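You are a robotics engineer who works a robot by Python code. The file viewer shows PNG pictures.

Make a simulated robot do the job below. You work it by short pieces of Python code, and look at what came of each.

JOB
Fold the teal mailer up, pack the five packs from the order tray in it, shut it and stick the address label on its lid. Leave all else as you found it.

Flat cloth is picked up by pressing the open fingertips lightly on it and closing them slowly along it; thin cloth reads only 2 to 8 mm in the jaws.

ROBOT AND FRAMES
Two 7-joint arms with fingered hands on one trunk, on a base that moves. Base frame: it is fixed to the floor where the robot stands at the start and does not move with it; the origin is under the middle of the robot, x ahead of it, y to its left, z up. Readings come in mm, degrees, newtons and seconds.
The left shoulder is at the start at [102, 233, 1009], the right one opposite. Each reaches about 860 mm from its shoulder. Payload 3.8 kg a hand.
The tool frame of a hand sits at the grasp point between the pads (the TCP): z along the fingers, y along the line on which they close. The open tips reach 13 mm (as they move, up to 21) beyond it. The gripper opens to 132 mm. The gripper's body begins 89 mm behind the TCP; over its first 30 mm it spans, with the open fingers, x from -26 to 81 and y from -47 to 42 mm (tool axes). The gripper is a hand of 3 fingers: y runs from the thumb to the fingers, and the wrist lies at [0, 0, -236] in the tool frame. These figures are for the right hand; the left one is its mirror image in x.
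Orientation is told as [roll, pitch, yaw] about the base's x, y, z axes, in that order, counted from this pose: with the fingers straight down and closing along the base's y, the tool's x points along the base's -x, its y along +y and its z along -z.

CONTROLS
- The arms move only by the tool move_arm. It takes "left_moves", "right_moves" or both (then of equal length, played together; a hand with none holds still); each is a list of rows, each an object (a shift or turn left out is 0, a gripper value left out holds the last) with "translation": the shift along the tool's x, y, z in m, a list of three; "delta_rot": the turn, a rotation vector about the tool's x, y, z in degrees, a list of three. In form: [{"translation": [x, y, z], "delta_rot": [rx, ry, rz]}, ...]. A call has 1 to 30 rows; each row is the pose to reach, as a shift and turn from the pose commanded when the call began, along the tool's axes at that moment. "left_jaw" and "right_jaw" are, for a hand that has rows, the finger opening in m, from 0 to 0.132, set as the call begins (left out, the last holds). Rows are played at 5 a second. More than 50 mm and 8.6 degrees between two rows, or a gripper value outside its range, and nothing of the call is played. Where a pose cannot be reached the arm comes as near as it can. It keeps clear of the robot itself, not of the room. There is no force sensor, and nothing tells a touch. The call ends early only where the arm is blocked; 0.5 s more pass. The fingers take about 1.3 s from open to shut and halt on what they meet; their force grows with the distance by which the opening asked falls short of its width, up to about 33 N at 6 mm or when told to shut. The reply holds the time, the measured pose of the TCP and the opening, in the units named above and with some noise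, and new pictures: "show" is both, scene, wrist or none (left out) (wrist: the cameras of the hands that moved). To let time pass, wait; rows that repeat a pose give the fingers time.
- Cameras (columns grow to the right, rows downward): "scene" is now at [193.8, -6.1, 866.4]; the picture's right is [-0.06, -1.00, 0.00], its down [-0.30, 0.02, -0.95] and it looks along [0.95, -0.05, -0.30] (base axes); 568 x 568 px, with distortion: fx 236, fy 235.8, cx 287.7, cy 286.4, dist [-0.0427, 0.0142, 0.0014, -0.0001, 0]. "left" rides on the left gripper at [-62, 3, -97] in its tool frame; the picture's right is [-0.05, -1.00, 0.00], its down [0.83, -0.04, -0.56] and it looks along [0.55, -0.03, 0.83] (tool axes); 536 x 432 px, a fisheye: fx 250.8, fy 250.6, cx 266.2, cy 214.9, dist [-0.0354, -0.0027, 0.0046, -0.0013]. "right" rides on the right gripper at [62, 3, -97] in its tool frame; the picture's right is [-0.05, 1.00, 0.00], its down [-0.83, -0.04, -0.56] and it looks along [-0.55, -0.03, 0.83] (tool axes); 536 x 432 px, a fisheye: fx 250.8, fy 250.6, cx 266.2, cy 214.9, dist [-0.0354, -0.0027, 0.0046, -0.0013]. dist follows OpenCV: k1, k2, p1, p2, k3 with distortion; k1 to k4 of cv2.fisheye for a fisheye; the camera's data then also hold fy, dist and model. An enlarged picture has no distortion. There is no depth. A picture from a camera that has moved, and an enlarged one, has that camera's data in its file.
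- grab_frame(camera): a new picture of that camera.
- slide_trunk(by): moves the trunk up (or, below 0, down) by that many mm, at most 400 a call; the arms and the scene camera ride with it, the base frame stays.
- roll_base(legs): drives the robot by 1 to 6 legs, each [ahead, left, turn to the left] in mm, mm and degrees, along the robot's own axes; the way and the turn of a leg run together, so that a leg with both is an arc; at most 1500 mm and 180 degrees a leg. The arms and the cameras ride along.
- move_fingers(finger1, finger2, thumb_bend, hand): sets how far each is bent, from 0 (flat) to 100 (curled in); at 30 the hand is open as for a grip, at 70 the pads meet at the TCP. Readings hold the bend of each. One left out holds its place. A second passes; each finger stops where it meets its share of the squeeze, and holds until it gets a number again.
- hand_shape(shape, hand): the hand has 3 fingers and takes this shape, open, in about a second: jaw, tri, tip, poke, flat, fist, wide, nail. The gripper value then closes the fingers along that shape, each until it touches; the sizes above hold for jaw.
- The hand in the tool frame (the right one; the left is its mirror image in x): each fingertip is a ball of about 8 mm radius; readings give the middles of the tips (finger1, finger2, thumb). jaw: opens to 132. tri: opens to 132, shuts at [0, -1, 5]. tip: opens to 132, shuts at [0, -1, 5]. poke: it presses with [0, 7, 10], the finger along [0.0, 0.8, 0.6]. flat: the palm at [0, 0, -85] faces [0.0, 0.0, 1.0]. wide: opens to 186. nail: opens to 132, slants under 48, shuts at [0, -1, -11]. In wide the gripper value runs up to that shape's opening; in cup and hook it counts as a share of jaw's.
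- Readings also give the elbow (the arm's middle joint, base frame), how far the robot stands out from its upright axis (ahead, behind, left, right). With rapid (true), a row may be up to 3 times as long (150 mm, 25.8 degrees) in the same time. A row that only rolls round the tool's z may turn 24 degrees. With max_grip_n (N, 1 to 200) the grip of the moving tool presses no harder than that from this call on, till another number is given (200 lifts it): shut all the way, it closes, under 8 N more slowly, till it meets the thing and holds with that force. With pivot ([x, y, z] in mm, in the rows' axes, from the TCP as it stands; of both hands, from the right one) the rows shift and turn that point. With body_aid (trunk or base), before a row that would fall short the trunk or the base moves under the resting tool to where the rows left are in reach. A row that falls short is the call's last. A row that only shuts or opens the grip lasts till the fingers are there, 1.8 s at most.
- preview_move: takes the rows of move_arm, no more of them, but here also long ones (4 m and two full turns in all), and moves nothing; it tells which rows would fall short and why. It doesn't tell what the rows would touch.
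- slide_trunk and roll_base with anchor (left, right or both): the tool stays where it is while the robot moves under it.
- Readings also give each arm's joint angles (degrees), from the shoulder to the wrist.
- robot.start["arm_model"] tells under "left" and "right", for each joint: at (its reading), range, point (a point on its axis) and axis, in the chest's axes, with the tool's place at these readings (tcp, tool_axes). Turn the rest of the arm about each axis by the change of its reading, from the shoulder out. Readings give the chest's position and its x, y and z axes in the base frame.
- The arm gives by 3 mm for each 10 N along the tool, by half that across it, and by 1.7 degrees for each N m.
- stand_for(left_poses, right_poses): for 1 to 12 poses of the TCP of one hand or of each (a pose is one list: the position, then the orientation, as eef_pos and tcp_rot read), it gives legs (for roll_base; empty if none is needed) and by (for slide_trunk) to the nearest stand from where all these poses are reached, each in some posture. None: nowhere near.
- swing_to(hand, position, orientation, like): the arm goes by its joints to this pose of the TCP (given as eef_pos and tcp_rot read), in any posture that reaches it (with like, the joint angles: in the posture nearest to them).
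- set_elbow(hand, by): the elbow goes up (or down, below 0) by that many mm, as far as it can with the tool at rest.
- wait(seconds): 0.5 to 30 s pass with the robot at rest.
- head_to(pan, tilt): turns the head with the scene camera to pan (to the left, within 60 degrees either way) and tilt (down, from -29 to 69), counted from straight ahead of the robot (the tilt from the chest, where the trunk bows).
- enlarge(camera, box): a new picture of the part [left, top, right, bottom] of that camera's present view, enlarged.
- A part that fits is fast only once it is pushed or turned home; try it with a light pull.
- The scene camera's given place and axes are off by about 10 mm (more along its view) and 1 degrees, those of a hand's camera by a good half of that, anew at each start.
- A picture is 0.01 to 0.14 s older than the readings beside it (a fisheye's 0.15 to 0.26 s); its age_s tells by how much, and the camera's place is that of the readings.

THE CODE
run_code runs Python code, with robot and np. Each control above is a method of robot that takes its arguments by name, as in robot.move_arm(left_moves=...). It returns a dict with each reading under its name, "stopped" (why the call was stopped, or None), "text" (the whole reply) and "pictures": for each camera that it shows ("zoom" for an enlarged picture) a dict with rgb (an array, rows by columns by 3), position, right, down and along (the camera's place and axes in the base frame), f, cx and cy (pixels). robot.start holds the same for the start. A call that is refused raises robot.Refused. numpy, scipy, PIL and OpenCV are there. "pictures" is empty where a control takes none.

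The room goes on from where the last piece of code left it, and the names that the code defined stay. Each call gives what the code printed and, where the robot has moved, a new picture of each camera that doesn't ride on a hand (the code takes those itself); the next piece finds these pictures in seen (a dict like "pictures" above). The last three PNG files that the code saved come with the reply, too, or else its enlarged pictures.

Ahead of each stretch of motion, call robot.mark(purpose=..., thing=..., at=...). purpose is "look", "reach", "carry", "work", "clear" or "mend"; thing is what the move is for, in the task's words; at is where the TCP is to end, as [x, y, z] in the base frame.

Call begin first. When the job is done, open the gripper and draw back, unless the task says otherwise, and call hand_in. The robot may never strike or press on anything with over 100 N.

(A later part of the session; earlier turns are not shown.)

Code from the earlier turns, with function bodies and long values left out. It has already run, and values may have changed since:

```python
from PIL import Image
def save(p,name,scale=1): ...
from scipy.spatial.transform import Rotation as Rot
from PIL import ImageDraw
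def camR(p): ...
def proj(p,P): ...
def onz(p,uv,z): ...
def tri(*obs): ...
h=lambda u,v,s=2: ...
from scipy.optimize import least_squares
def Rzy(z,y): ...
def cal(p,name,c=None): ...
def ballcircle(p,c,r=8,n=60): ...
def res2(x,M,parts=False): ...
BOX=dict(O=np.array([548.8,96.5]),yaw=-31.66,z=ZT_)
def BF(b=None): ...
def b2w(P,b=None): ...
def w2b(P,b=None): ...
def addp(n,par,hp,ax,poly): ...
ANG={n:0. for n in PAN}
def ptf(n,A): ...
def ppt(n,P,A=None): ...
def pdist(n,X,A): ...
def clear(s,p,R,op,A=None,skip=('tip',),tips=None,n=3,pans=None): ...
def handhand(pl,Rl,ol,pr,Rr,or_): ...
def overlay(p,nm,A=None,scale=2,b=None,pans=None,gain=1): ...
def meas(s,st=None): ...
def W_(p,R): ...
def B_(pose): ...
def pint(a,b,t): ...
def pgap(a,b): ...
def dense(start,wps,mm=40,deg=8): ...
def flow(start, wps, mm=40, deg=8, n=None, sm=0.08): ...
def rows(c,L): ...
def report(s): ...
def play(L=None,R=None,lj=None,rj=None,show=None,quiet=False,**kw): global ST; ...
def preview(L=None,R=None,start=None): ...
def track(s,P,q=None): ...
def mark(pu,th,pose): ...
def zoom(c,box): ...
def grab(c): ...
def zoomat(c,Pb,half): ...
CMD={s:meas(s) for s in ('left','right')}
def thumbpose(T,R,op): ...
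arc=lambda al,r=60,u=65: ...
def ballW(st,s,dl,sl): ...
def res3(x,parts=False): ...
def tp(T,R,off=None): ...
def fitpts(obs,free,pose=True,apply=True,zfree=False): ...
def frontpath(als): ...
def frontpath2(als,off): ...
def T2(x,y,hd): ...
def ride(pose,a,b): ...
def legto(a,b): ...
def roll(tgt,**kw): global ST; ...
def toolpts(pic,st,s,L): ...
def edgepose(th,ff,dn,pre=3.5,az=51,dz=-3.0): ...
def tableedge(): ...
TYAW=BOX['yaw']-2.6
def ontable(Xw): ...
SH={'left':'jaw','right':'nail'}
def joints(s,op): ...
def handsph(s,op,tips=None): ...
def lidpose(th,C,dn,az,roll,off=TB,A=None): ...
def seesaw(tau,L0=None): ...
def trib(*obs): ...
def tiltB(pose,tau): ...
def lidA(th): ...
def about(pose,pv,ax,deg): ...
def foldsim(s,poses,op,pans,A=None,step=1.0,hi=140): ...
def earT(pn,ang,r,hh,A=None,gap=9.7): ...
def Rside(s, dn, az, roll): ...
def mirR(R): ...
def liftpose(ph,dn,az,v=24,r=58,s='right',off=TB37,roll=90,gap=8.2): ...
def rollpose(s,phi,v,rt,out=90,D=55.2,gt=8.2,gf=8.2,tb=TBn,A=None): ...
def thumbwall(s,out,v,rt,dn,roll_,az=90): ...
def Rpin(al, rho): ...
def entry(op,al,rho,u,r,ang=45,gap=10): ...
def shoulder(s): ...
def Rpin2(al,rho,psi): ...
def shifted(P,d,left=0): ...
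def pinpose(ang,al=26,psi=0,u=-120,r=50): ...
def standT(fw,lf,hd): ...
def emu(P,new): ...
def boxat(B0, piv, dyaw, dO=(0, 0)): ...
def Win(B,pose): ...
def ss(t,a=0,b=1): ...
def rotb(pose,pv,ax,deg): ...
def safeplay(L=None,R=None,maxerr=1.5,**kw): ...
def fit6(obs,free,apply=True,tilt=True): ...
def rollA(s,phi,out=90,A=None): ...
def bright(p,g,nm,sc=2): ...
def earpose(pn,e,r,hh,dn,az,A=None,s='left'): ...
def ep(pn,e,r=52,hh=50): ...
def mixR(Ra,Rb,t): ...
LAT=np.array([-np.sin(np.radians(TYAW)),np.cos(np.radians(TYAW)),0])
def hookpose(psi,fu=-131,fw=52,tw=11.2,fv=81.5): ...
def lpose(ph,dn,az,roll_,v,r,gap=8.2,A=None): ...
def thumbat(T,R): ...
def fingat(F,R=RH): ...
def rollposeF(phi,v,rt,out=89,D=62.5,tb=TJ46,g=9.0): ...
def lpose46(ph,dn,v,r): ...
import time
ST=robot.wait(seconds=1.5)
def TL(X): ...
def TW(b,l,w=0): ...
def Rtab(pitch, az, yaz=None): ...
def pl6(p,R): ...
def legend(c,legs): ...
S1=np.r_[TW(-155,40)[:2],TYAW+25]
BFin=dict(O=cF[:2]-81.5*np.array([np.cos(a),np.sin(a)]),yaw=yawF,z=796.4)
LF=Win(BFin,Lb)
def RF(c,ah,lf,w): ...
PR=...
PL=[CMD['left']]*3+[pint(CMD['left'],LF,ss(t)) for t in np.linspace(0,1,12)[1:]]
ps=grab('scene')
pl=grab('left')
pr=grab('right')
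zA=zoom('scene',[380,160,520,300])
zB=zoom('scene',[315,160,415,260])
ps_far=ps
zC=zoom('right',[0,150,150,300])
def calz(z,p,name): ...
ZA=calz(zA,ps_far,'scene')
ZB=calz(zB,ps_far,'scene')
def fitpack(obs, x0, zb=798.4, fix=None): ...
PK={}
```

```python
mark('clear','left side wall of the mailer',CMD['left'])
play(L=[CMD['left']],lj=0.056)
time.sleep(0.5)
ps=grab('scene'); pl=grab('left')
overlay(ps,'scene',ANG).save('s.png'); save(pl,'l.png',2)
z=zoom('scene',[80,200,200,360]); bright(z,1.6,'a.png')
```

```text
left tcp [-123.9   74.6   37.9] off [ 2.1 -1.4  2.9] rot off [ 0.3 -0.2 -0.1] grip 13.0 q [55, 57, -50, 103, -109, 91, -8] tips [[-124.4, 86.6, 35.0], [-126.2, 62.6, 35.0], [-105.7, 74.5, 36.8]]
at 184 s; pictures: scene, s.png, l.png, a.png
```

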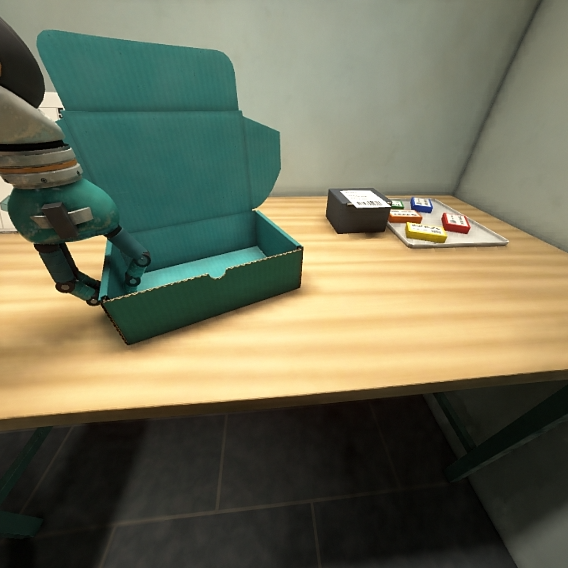

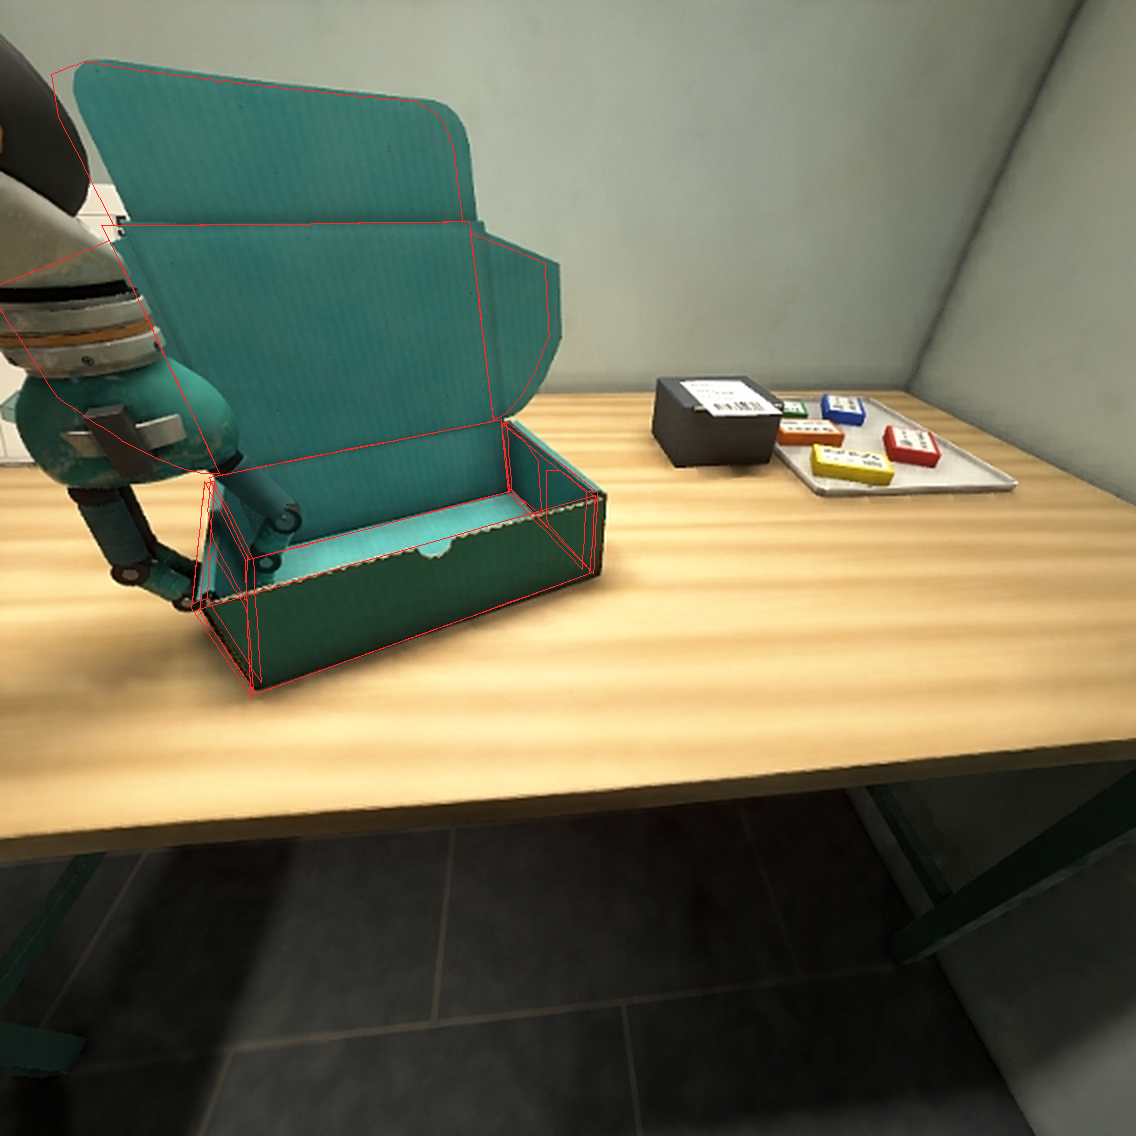

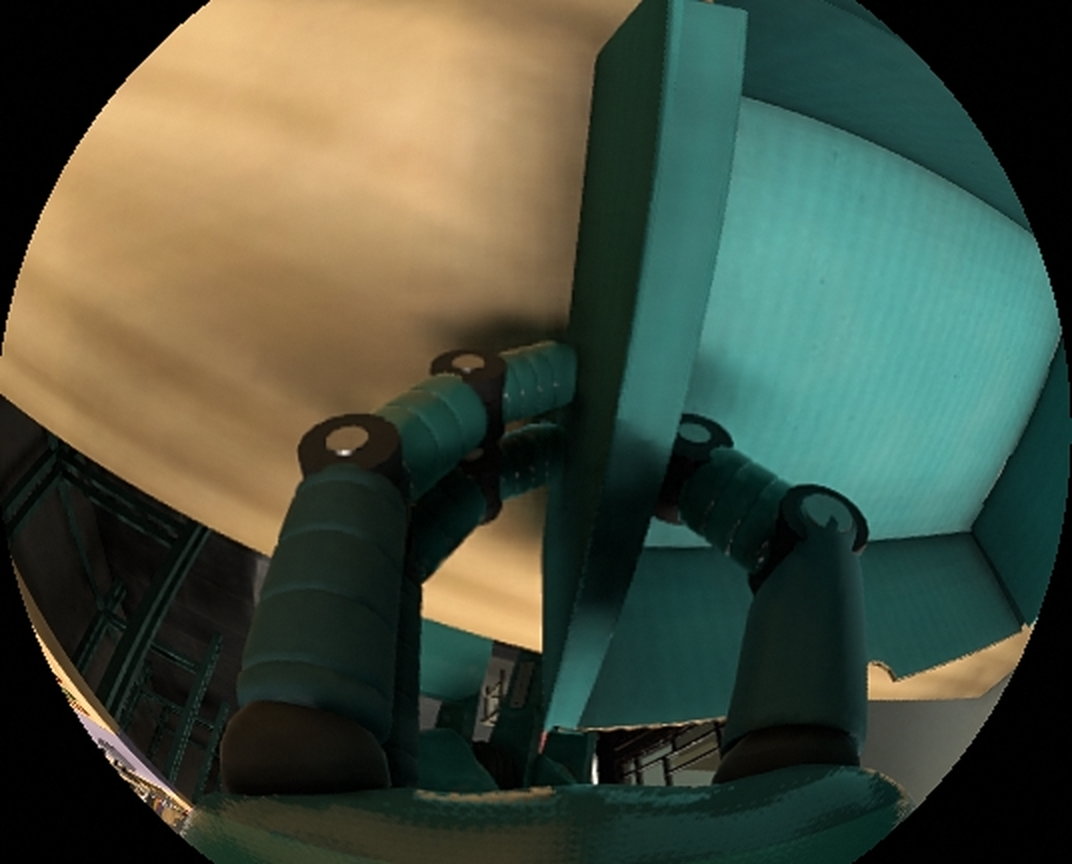

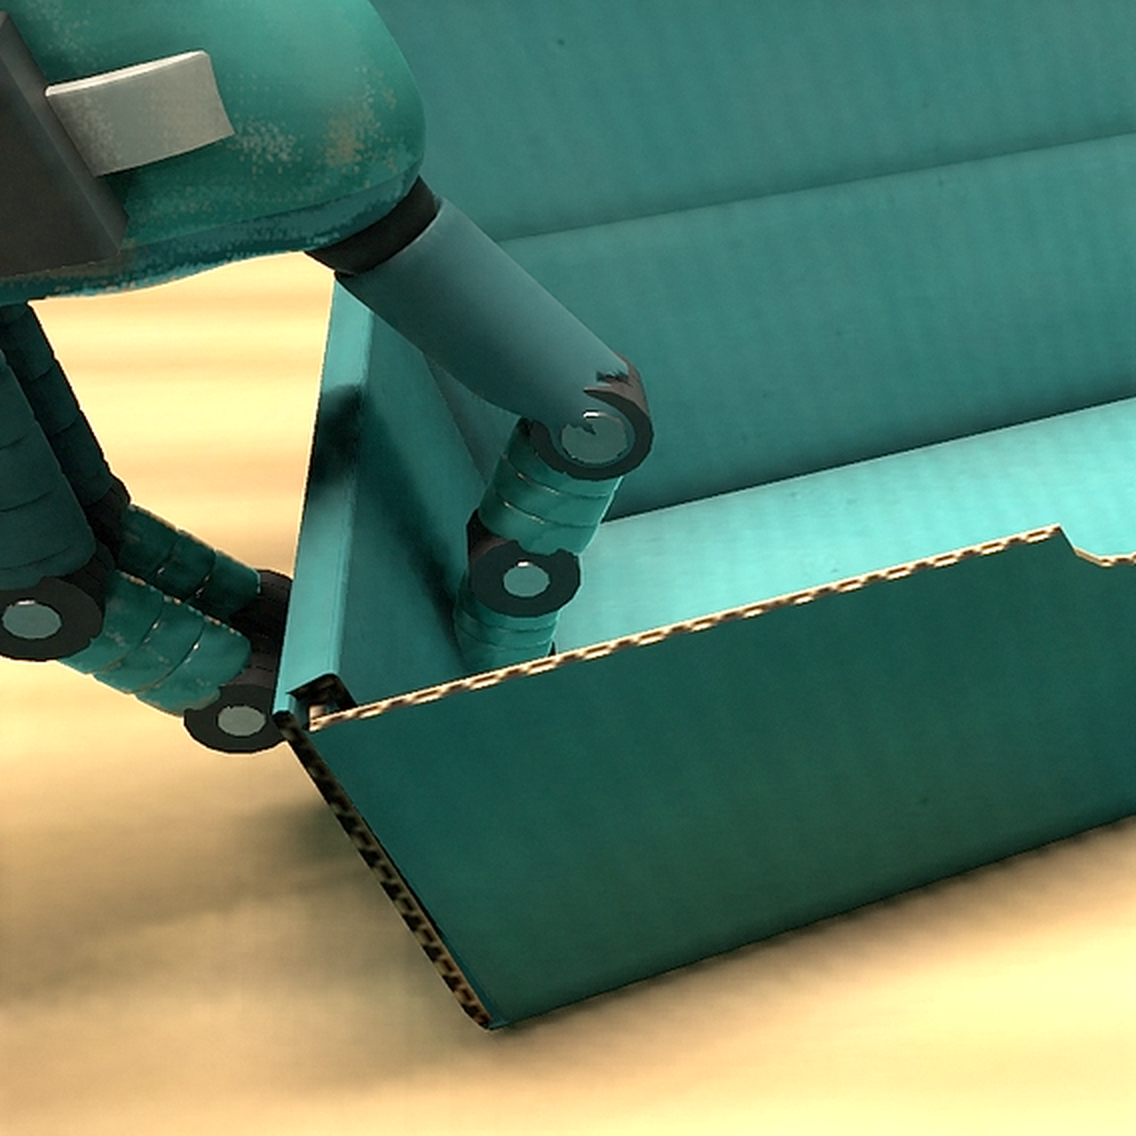

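```python
play(L=[CMD['left']],lj=56)
time.sleep(0.5)
ps=grab('scene'); pl=grab('left')
overlay(ps,'scene',ANG).save('s.png'); overlay(pl,'left',ANG).save('l.png')
z=zoom('scene',[80,200,200,360]); bright(z,1.6,'a.png')
```

```text
left tcp [-123.7   74.3   37.9] off [ 2.3 -1.7  2.9] rot off [ 0.2 -0.1  0. ] grip 56.5 q [55, 57, -50, 103, -109, 91, -8] tips [[-158.5, 86.5, 32.2], [-159.7, 62.1, 32.4], [-85.6, 75.1, 33.9]]
at 185 s; pictures: scene, s.png, l.png, a.png
```

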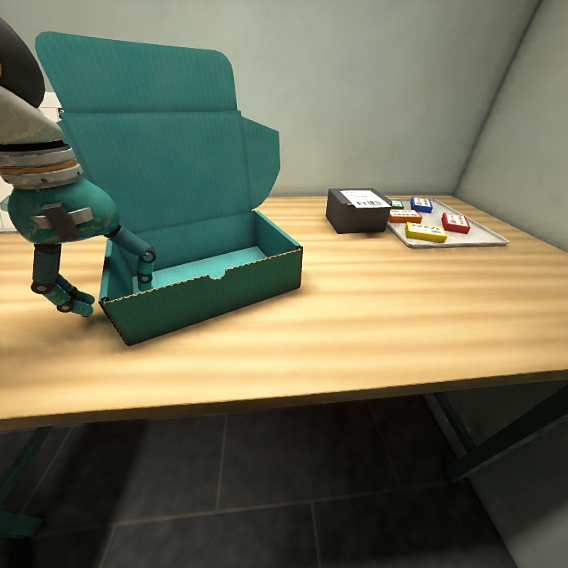

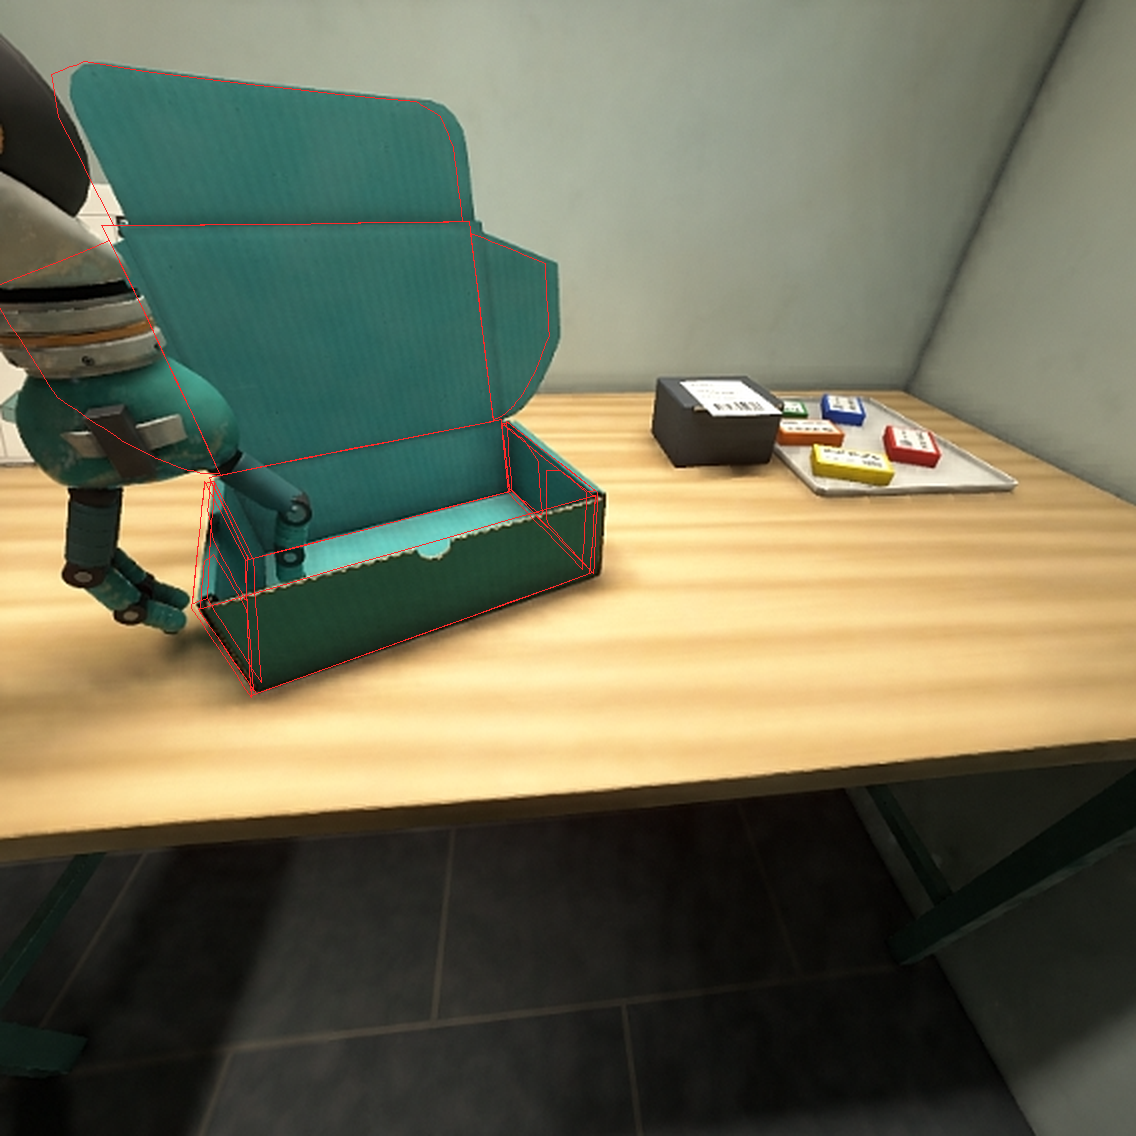

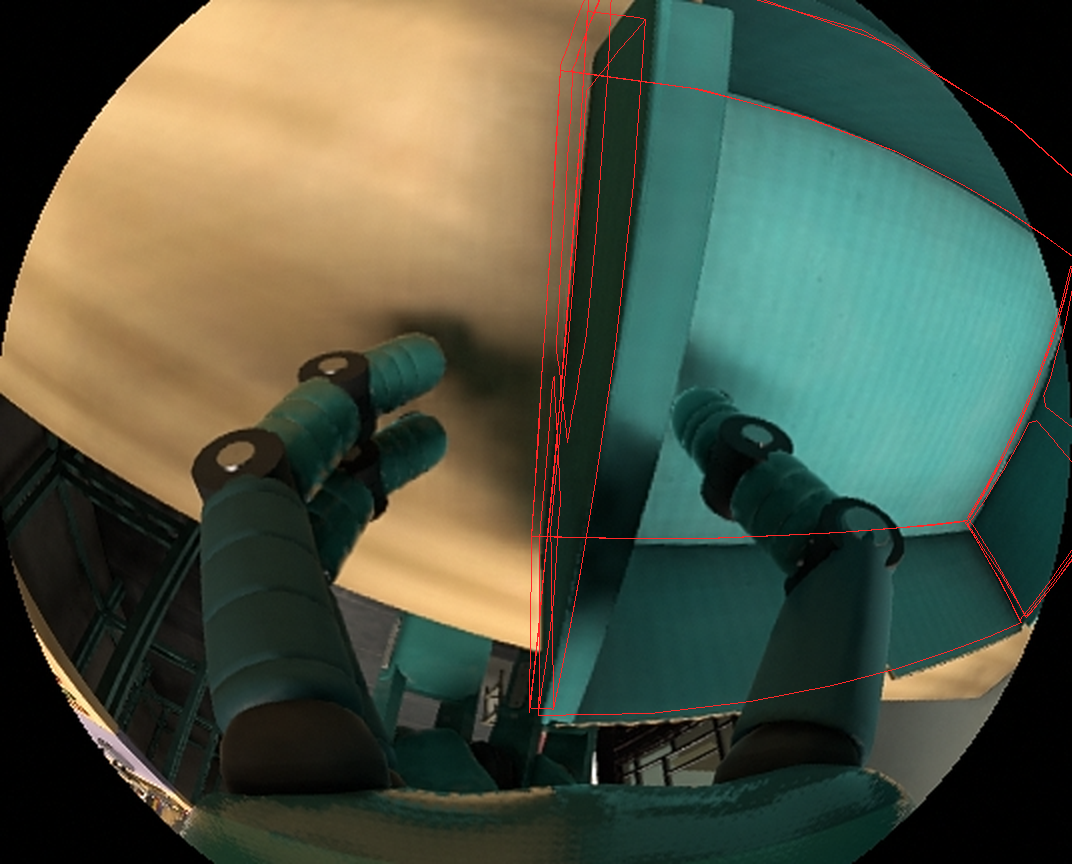

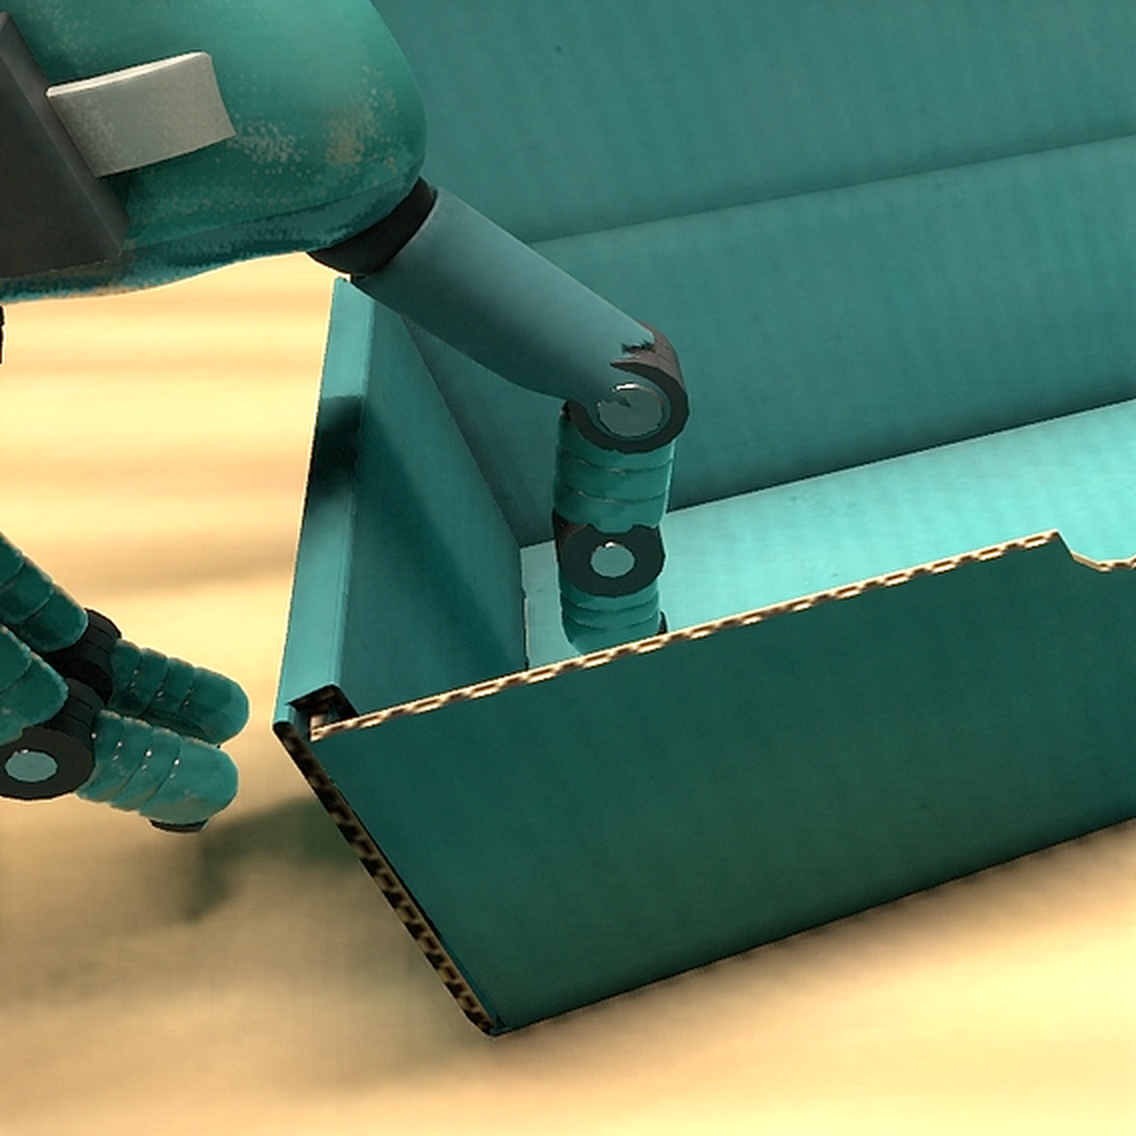

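```python
cur=np.array(ST['robot x, y, heading'])
L0=CMD['left']; Lw=(RF(cur,375,300,150),L0[1]@np.eye(3))
Rz=lambda d: Rot.from_euler('z',np.radians(d)).as_matrix()
Lw=(Lw[0],Rz(-25)@L0[1])
PL=flow(L0,[(L0[0]+np.array([0,0,70.]),L0[1]),Lw],30,8)
for X in PL: pb,Rb=B_(X); print(pb.round(),clear('left',pb-np.array([5,0,0]),Rb,56,ANG,n=2))
mark('clear','mailer',Lw)
safeplay(L=PL)
print(ST['stands out'],ST['left_elbow'])
for t in np.linspace(0,1,5):
    c=cur+(S1-cur)*t
    print(TL(c[:2]),[ (B_(ride(CMD[s],cur,c))[0].round(),TL(ride(CMD[s],cur,c)[0]),clear(s,*B_(ride(CMD[s],cur,c)),127 if s=='right' else 56,ANG,n=1)) for s in ('left','right')],TL(ride((np.array(ST['right_elbow']),np.eye(3)),cur,c)[0]))
```

```text
[-126.   76.   63.] [(16.8, 'flL', 'cam'), (18.5, 'inL', 'thd')]
[-126.   76.   91.] [(19.1, 'flL', 'cam'), (23.7, 'inL', 'thd')]
[-139.   71.  112.] [(26.3, 'flL', 'cam'), (32.2, 'topL', 'thd')]
[-162.   61.  125.] [(38.4, 'flL', 'cam'), (42.0, 'topL', 'thd')]
[-185.   51.  137.] [(54.6, 'flL', 'cam'), (59.3, 'topL', 'thd')]
[-207.   42.  150.] [(73.3, 'flL', 'cam'), (81.9, 'topL', 'thd')]
  left tcp [-206.6   42.8  152.2] off [0.7 1.2 2.2] rot off [ 0.1 -0.3 -0.2] grip 55.7 q [54, 78, -39, 122, -92, 96, -30] tips [[-232.8, 68.6, 146.4], [-244.3, 47.1, 146.6], [-173.4, 26.8, 148.1]]
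[462.0, 280.0, 595.0, 594.0] [540.6, 461.8, 1154.3]
[-321.6  114.5] [(array([-207.,   42.,  150.]), array([ 81.2, 376. ]), [(72.5, 'flL', 'cam')]), (array([ 306., -269.,  165.]), array([  17. , -220.5]), [(162.9, 'table', 'thd')])] [-200.3 -431. ]
[-279.9   95.9] [(array([-236.,   58.,  150.]), array([ 84.4, 408.8]), [(66.9, 'flL', 'cam')]), (array([ 315., -181.,  165.]), array([ 100.3, -191. ]), [(162.9, 'table', 'f1d')])] [ -86.9 -428.6]
[-238.3   77.3] [(array([-262.,   67.,  150.]), array([ 81., 436.]), [(82.6, 'flL', 'cam')]), (array([316., -97., 165.]), array([ 176.8, -156.3]), [(162.9, 'table', 'f1d')])] [  23.  -416.8]
[-196.6   58.6] [(array([-284.,   67.,  150.]), array([ 72. , 456.7]), [(107.5, 'flL', 'cam')]), (array([310., -18., 165.]), array([ 245.9, -117.5]), [(162.9, 'table', 'f1d')])] [ 128.2 -396.1]
[-155.   40.] [(array([-303.,   60.,  150.]), array([ 58.1, 470.4]), [(123.1, 'flL', 'thm')]), (array([297.,  55., 165.]), array([307.1, -75.5]), [(141.8, 'flR', 'thm')])] [ 227.6 -367.4]
at 187 s; pictures: scene
```

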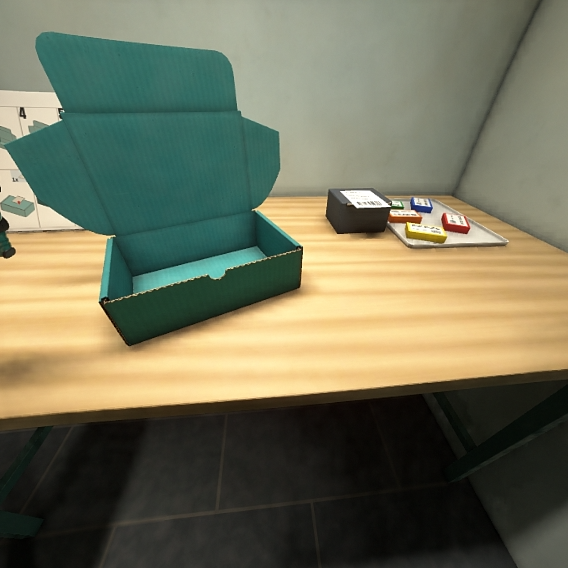

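```python
mark('reach','packs in the order tray',ride(CMD['right'],cur,S1))
roll(S1)
print(TL(ST['robot x, y, heading'][:2]),ST['robot x, y, heading'][2]-TYAW)
ST=robot.hand_shape(shape='jaw',hand='right'); SH['right']='jaw'
cur=np.array(ST['robot x, y, heading'])
time.sleep(0.5)
ps=grab('scene'); pl=grab('left'); pr=grab('right')
overlay(ps,'scene',ANG).save('s.png'); overlay(pl,'left',ANG).save('l.png'); overlay(pr,'right',ANG).save('r.png')
report('right'); print(ST['right_elbow'],TL(ST['right_elbow']))
```

```text
base [279.1 -62.2   4.1] stopped None
  left tcp [-295.6   67.2  151.1] off [1.3 2.6 1.1] rot off [-0.1 -0.   0. ] grip 55.7 q [54, 78, -39, 122, -92, 96, -30] tips [[-331.3, 76.3, 145.4], [-330.3, 51.8, 145.7], [-258.9, 70.1, 146.9]]
  right tcp [304.9  57.4 162.5] off [ 1.8  3.8 -2.5] rot off [-0.3  0.6  0.3] grip 125.7 q [60, 82, -45, 122, -88, 92, 74] tips [[291.6, -13.8, 157.7], [268.7, -5.1, 157.6], [329.6, 125.0, 157.8]]
[-153.1   38.6] 24.431225585639943
  right tcp [305.1  57.1 163. ] off [ 2.   3.4 -2. ] rot off [-0.2  0.6  0.3] grip 131.4 q [60, 82, -45, 122, -88, 92, 74] tips [[289.8, -16.2, 158.1], [267.3, -8.6, 158.1], [331.9, 127.8, 157.9]]
[491.1, -574.4, 1184.9] [ 223.7 -368. ]
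at 190 s; pictures: scene, s.png, l.png, r.png
```

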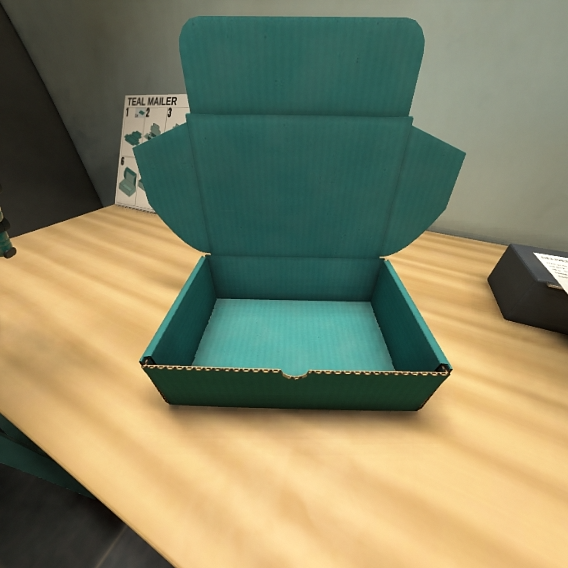

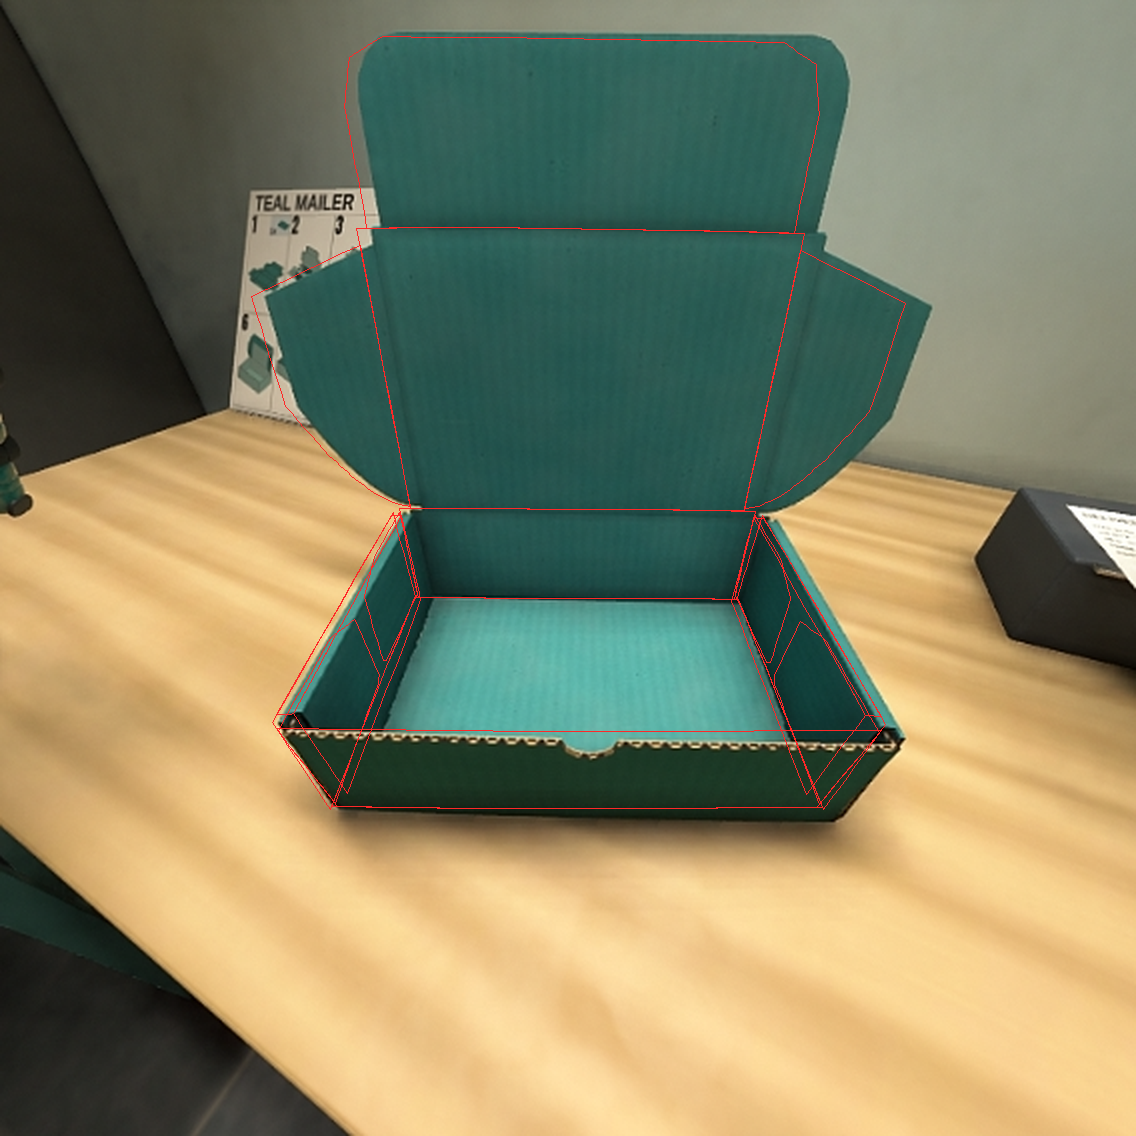

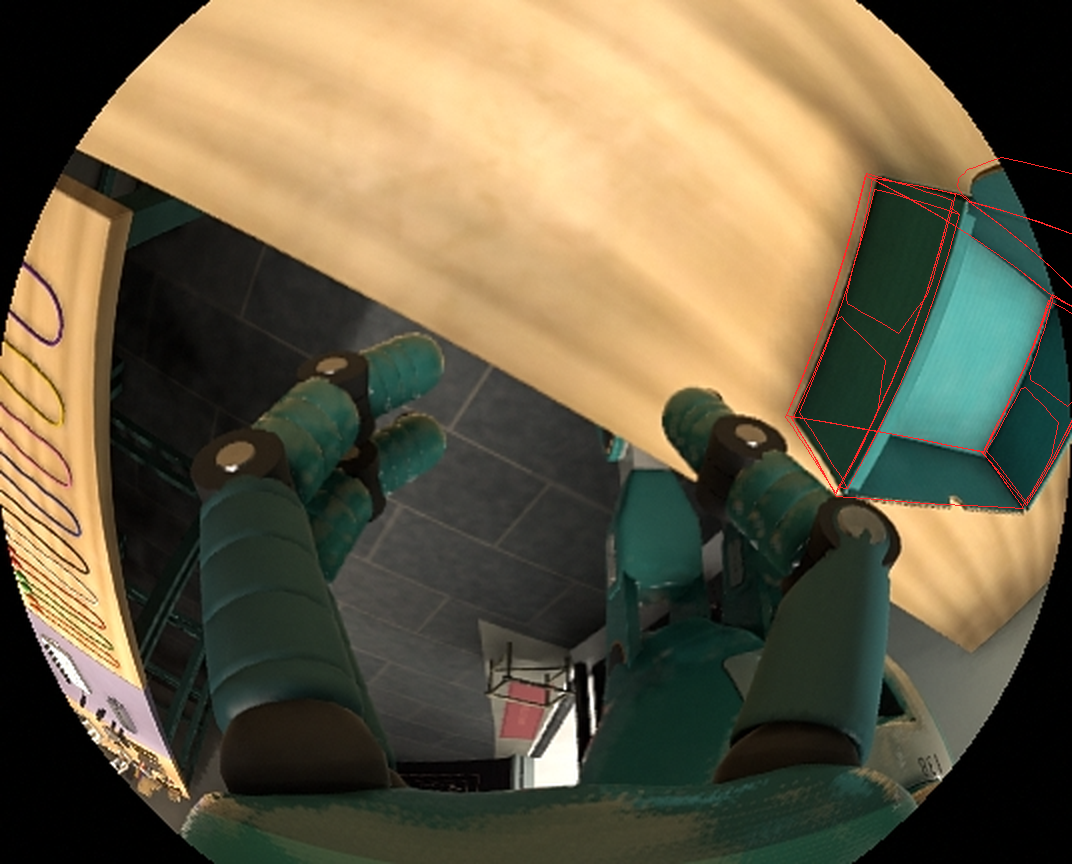

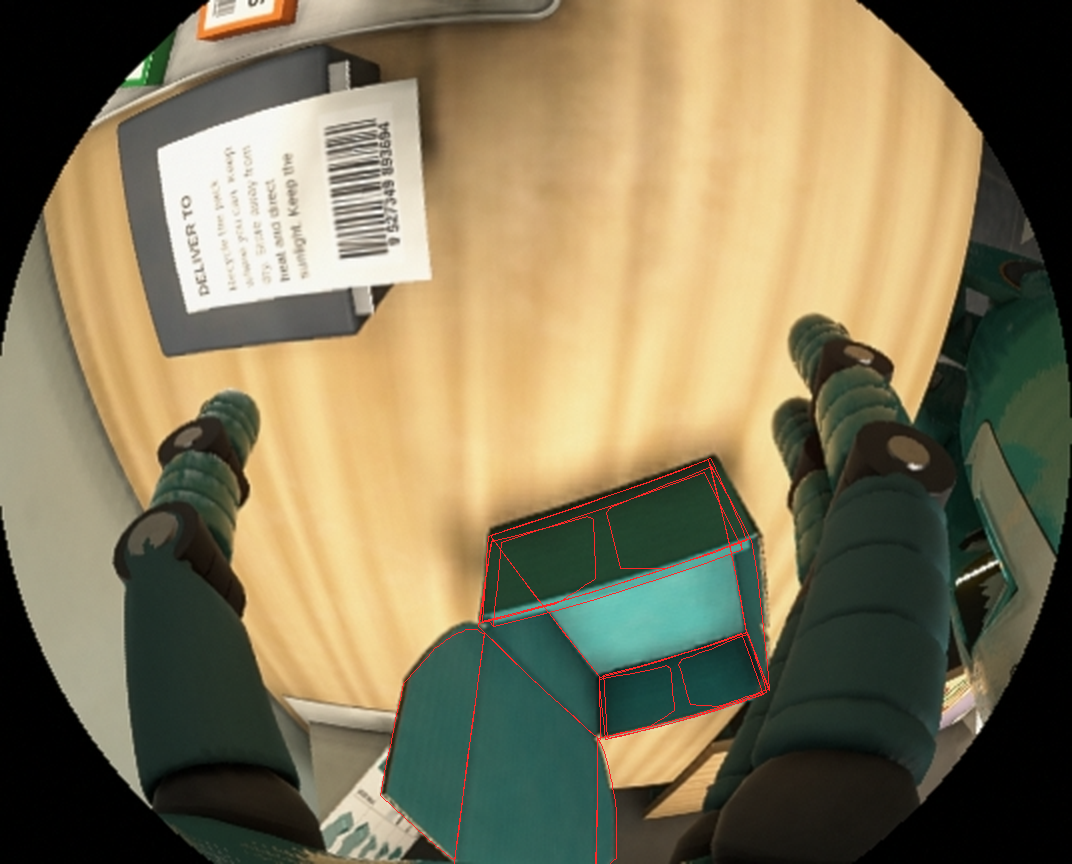

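```python
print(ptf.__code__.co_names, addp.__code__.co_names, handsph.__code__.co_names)
for k in ('PAN','PANS','PN','MM','MODEL'):
    if k in globals(): print(k,globals()[k])
ps1,pl1,pr1=ps,pl,pr
```

```text
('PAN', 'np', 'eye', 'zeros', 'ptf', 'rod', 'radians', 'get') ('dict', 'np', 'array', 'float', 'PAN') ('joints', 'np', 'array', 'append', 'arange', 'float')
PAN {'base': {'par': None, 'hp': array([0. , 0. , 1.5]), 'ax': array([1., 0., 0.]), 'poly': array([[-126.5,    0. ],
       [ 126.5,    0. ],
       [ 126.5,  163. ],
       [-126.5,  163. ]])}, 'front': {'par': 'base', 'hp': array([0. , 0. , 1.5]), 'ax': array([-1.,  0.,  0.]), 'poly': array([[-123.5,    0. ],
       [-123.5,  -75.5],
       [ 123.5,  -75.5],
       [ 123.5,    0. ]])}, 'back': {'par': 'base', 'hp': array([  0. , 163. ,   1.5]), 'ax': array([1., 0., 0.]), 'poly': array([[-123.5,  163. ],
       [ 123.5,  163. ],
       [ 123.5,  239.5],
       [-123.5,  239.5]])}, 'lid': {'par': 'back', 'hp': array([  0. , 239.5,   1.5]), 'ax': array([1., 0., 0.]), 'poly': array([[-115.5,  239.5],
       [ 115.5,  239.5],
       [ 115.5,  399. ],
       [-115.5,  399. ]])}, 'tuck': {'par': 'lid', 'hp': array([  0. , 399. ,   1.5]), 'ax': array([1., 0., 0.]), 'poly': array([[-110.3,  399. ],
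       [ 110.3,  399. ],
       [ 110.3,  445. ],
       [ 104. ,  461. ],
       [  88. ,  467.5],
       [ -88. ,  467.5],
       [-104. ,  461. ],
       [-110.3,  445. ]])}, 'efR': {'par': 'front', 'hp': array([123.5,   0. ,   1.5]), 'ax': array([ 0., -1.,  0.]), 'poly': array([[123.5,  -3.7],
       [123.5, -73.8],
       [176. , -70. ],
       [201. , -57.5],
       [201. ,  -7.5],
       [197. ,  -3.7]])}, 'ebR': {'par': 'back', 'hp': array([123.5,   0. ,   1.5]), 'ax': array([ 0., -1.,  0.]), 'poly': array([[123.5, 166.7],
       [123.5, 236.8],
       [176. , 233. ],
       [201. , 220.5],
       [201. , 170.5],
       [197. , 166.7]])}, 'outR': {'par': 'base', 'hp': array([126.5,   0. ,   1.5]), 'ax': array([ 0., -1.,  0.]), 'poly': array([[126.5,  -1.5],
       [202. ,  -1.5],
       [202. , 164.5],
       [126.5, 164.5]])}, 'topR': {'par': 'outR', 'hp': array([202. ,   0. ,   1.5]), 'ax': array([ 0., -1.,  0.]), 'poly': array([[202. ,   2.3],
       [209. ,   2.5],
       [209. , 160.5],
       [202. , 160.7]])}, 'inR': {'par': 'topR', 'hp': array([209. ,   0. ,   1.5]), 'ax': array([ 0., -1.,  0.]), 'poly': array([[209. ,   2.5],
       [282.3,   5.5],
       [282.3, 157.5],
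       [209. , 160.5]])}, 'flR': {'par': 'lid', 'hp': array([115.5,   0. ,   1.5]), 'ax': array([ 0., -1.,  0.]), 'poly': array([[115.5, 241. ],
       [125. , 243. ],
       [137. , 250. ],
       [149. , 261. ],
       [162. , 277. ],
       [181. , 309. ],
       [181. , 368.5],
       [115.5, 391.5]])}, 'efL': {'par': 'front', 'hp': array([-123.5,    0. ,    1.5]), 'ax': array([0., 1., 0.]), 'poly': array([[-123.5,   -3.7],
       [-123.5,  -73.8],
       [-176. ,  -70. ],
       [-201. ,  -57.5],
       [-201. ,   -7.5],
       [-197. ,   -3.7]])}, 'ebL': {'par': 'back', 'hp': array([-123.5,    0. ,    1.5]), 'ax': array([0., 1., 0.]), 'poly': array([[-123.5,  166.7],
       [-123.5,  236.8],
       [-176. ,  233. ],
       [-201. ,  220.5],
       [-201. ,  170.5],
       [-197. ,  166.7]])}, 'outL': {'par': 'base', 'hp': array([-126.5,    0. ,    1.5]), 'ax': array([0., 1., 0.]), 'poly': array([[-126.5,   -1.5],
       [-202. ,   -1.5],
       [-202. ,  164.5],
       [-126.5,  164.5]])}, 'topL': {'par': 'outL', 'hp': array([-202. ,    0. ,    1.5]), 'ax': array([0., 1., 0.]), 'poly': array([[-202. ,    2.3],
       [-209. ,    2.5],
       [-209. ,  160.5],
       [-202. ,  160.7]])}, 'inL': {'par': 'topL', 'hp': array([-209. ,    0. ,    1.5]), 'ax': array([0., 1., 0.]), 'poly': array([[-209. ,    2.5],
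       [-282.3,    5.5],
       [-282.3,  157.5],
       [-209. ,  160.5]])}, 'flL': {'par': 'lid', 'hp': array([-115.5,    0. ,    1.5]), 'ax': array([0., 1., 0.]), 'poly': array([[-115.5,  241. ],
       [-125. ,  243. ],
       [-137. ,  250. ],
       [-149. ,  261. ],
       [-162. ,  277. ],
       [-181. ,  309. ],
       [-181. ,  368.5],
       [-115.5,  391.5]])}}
at 190 s; pictures: none, as the robot has not moved
```

```python
obs=[(ps1,'scene','front',(-123.5,-75.5,1.5),h(281,730)),(ps1,'scene','front',(123.5,-75.5,1.5),h(897,746)),
(ps1,'scene','lid',(-115.5,399,1.5),h(372,231)),(ps1,'scene','lid',(115.5,399,1.5),h(826,234)),
(ps1,'scene','flL',(-181,368.5,1.5),h(266,295)),(ps1,'scene','flR',(181,368.5,1.5),h(932,306)),
(ps1,'scene','base',(-126.5,-1.5,0),h(334,808)),(ps1,'scene','base',(126.5,-1.5,0),h(836,820)),
(pl1,'left','base',(-128,164.5,0),h(877,177)),(pl1,'left','base',(-128,-1.5,0),h(797,419)),(pl1,'left','front',(123.5,-75.5,1.5),h(1025,512)),
(pr1,'right','base',(128,164.5,0),h(489,531)),(pr1,'right','base',(128,-1.5,0),h(714,455)),(pr1,'right','front',(-123.5,-75.5,1.5),h(770,692)),(pr1,'right','flR',(181,368.5,1.5),h(384,794))]
fit6(obs,['front','back','lid'],tilt=False)
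Cr=cal(pr1,'right'); Cs=cal(ps1,'scene')
lab_far=[(141,181),(308,177),(427,269),(231,276)]; lab_r=[(189,312),(158,149),(416,79),(431,279)]
LAB=[]
for a_,b_ in zip(lab_far,lab_r):
    X,e=tri((ZB,np.array([a_],float)),(Cr,np.array([h(*b_)]).reshape(1,2))); LAB.append(X); print(X,e,TL(X),X[2]-796.4)
LAB=np.array(LAB); print([np.linalg.norm(LAB[i]-LAB[i-1]).round(1) for i in range(4)])
overlay(ps1,'scene',ANG).save('s.png')
```

```text
d [ 6.  -1.9  0. ] rot u,v,w [-0.    0.   -1.33] {'front': np.float64(85.8), 'back': np.float64(88.4), 'lid': np.float64(-3.5)} res mm [2.4 1.4 2.1 0.3 0.8 1.5 3.9 1.3 2.7 6.1 3.9 4.7 4.2 2.9 1.4]
[ 808.9 -386.7  873.2] [0.7, 0.7] [456.4 -81.6] 76.80000000000007
[ 785.6 -459.7  872.7] [1.1, 1.1] [ 460.  -158.1] 76.30000000000007
[ 677.5 -424.   870.9] [0.7, 0.7] [ 346.2 -162.2] 74.5
[ 701.5 -351.   871.2] [0.4, 0.4] [343.3 -85.4] 74.80000000000007
[np.float64(113.2), np.float64(76.6), np.float64(113.9), np.float64(76.8)]
at 190 s; pictures: s.png
```

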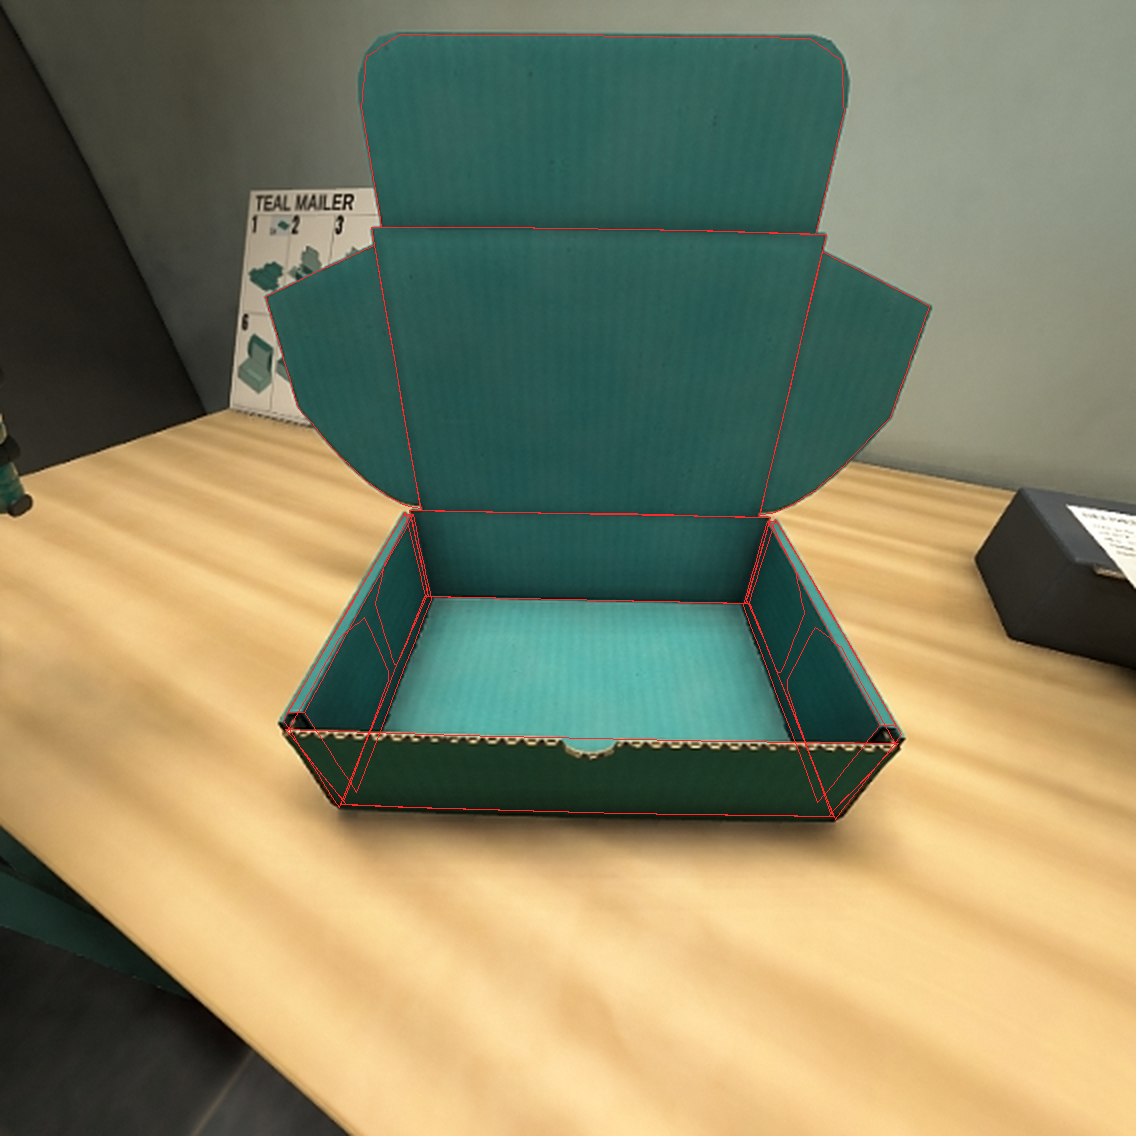

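```python
def Rdown(yaz,tilt=0,lean=0):
    # fingers down, y at world azimuth yaz; tilt: fingers lean toward +x(tool) ; lean: toward -y(tool) (thumb side)
    a=np.radians(yaz); y=np.array([np.cos(a),np.sin(a),0]); R=Rzy([0,0,-1.],y)
    return R@Rot.from_euler('yx',[tilt,lean],degrees=True).as_matrix()
def gpose(name,dz=0,tilt=0,lean=0):
    x=PK[name]; ya=x[2]+90
    while (ya-TYAW)<135: ya+=180
    while (ya-TYAW)>315: ya-=180
    return (np.array([x[0],x[1],798.4+16.5+dz]),Rdown(ya,tilt,lean))
DISP=dict(b=(343,480),l=(-186,-58),w=78)
def dispclear(s,pose,op):
    S,nm=handsph(s,op); X=pose[0]+S[:,:3]@pose[1].T
    b=np.array([ontable(x) for x in X]); l=X@LAT; w=X[:,2]-796.4
    d=np.sqrt(np.maximum(0,np.maximum(DISP['b'][0]-b,b-DISP['b'][1]))**2+np.maximum(0,np.maximum(DISP['l'][0]-l,l-DISP['l'][1]))**2+np.maximum(0,w-DISP['w'])**2)-S[:,3]
    return round(float(d.min()),1),nm[d.argmin()]
Hy=gpose('yellow',50)
P=flow(CMD['right'],[(TW(340,-235,130),mixR(CMD['right'][1],Hy[1],0.8)),Hy],45,8)
for X in P: print(TL(X[0]),round(X[0][2]-796.4),dispclear('right',X,100))
for n in PK:
    G=gpose(n); print(n,track('right',dense(CMD['right'],[G],30,8)),dispclear('right',G,66))
preview(None,P)
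```

```text
[ 315.5 -117.9] 157 (64.5, 'thtip')
[ 323.1 -154.4] 148 (56.2, 'thtip')
[ 330.8 -190.9] 140 (50.1, 'thtip')
[ 338.5 -226.9] 130 (65.2, 'thtip')
[ 345.8 -249.9] 102 (52.8, 'f2tip')
[ 352.6 -267.4] 68 (54.0, 'f2d')
yellow (array([ 42.,  98., -63., 107., -90.,  57.,  69.]), np.float64(0.0), np.float64(20.9)) (48.5, 'f2p')
red (array([ 38.,  98., -63.,  85., -76.,  56., -42.]), np.float64(0.0), np.float64(21.3)) (138.1, 'thm')
blue (array([ 61.,  69., -67.,  32., -79.,  74., -67.]), np.float64(0.0), np.float64(23.4)) (144.0, 'thm')
orange (array([ 54.,  84., -66.,  81., -86.,  66.,  38.]), np.float64(0.0), np.float64(23.0)) (49.9, 'f2p')
green (array([ 64.,  69., -70.,  50., -83.,  72.,  32.]), np.float64(0.0), np.float64(24.5)) (40.2, 'f2m')
every row is in reach
right fingertips at the last pose, as now bent (base frame): [[588.0, -484.0, 857.0], [604.0, -467.0, 857.0], [706.0, -576.0, 856.0]]
at 190 s; pictures: scene
```

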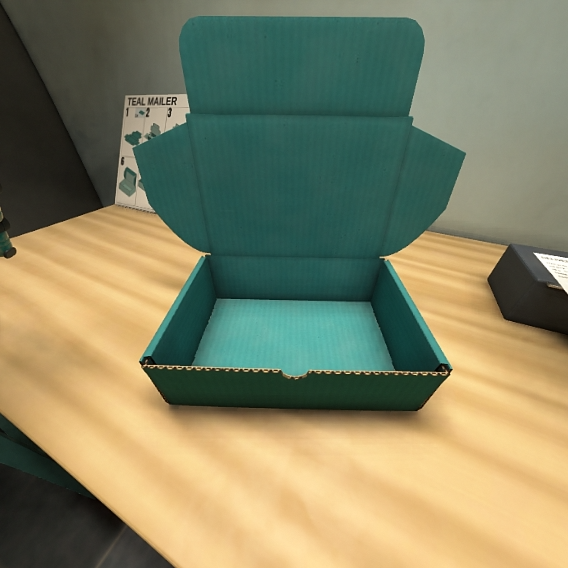

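```python
mark('reach','yellow pack',gpose('yellow'))
safeplay(R=P,rj=70)
print(TL(ST['right_elbow']),ST['right_elbow'][2])
time.sleep(0.4)
pr=grab('right')
def packcor(x,s,zb=798.4):
    a=np.radians(x[2]); return np.array([x[0]+s[0]*x[3]/2*np.cos(a)-s[1]*x[4]/2*np.sin(a),x[1]+s[0]*x[3]/2*np.sin(a)+s[1]*x[4]/2*np.cos(a),zb+s[2]*x[5]])
def packov(p,cam,fn,names=None):
    C=cal(p,cam); im=Image.fromarray(p['rgb']).resize((p['rgb'].shape[1]*2,p['rgb'].shape[0]*2),Image.BICUBIC); d=ImageDraw.Draw(im)
    for n in (names or PK):
        for s in [(1,1),(1,-1),(-1,1),(-1,-1)]:
            u,v=proj(C,packcor(PK[n],s+(1,)))[0]*2+0.5
            if abs(u)<3000: d.ellipse([u-3,v-3,u+3,v+3],outline=(255,0,255)); d.text((u+5,v),f'{n[0]}{s[0]:+d}{s[1]:+d}',fill=(255,0,255))
    im.save(fn)
packov(pr,'right','r.png')
```

```text
right tcp [485.9  30.5  64.2] off [-0.   1.8 -4.3] rot off [-0.3  0.7  0.5] grip 66.0 q [34, 101, -48, 108, -85, 64, 66] tips [[465.4, -5.3, 58.7], [449.5, 11.3, 59.8], [517.0, 61.2, 59.4]]
[ 148.5 -434.2] 1226.6
at 192 s; pictures: scene, r.png
```

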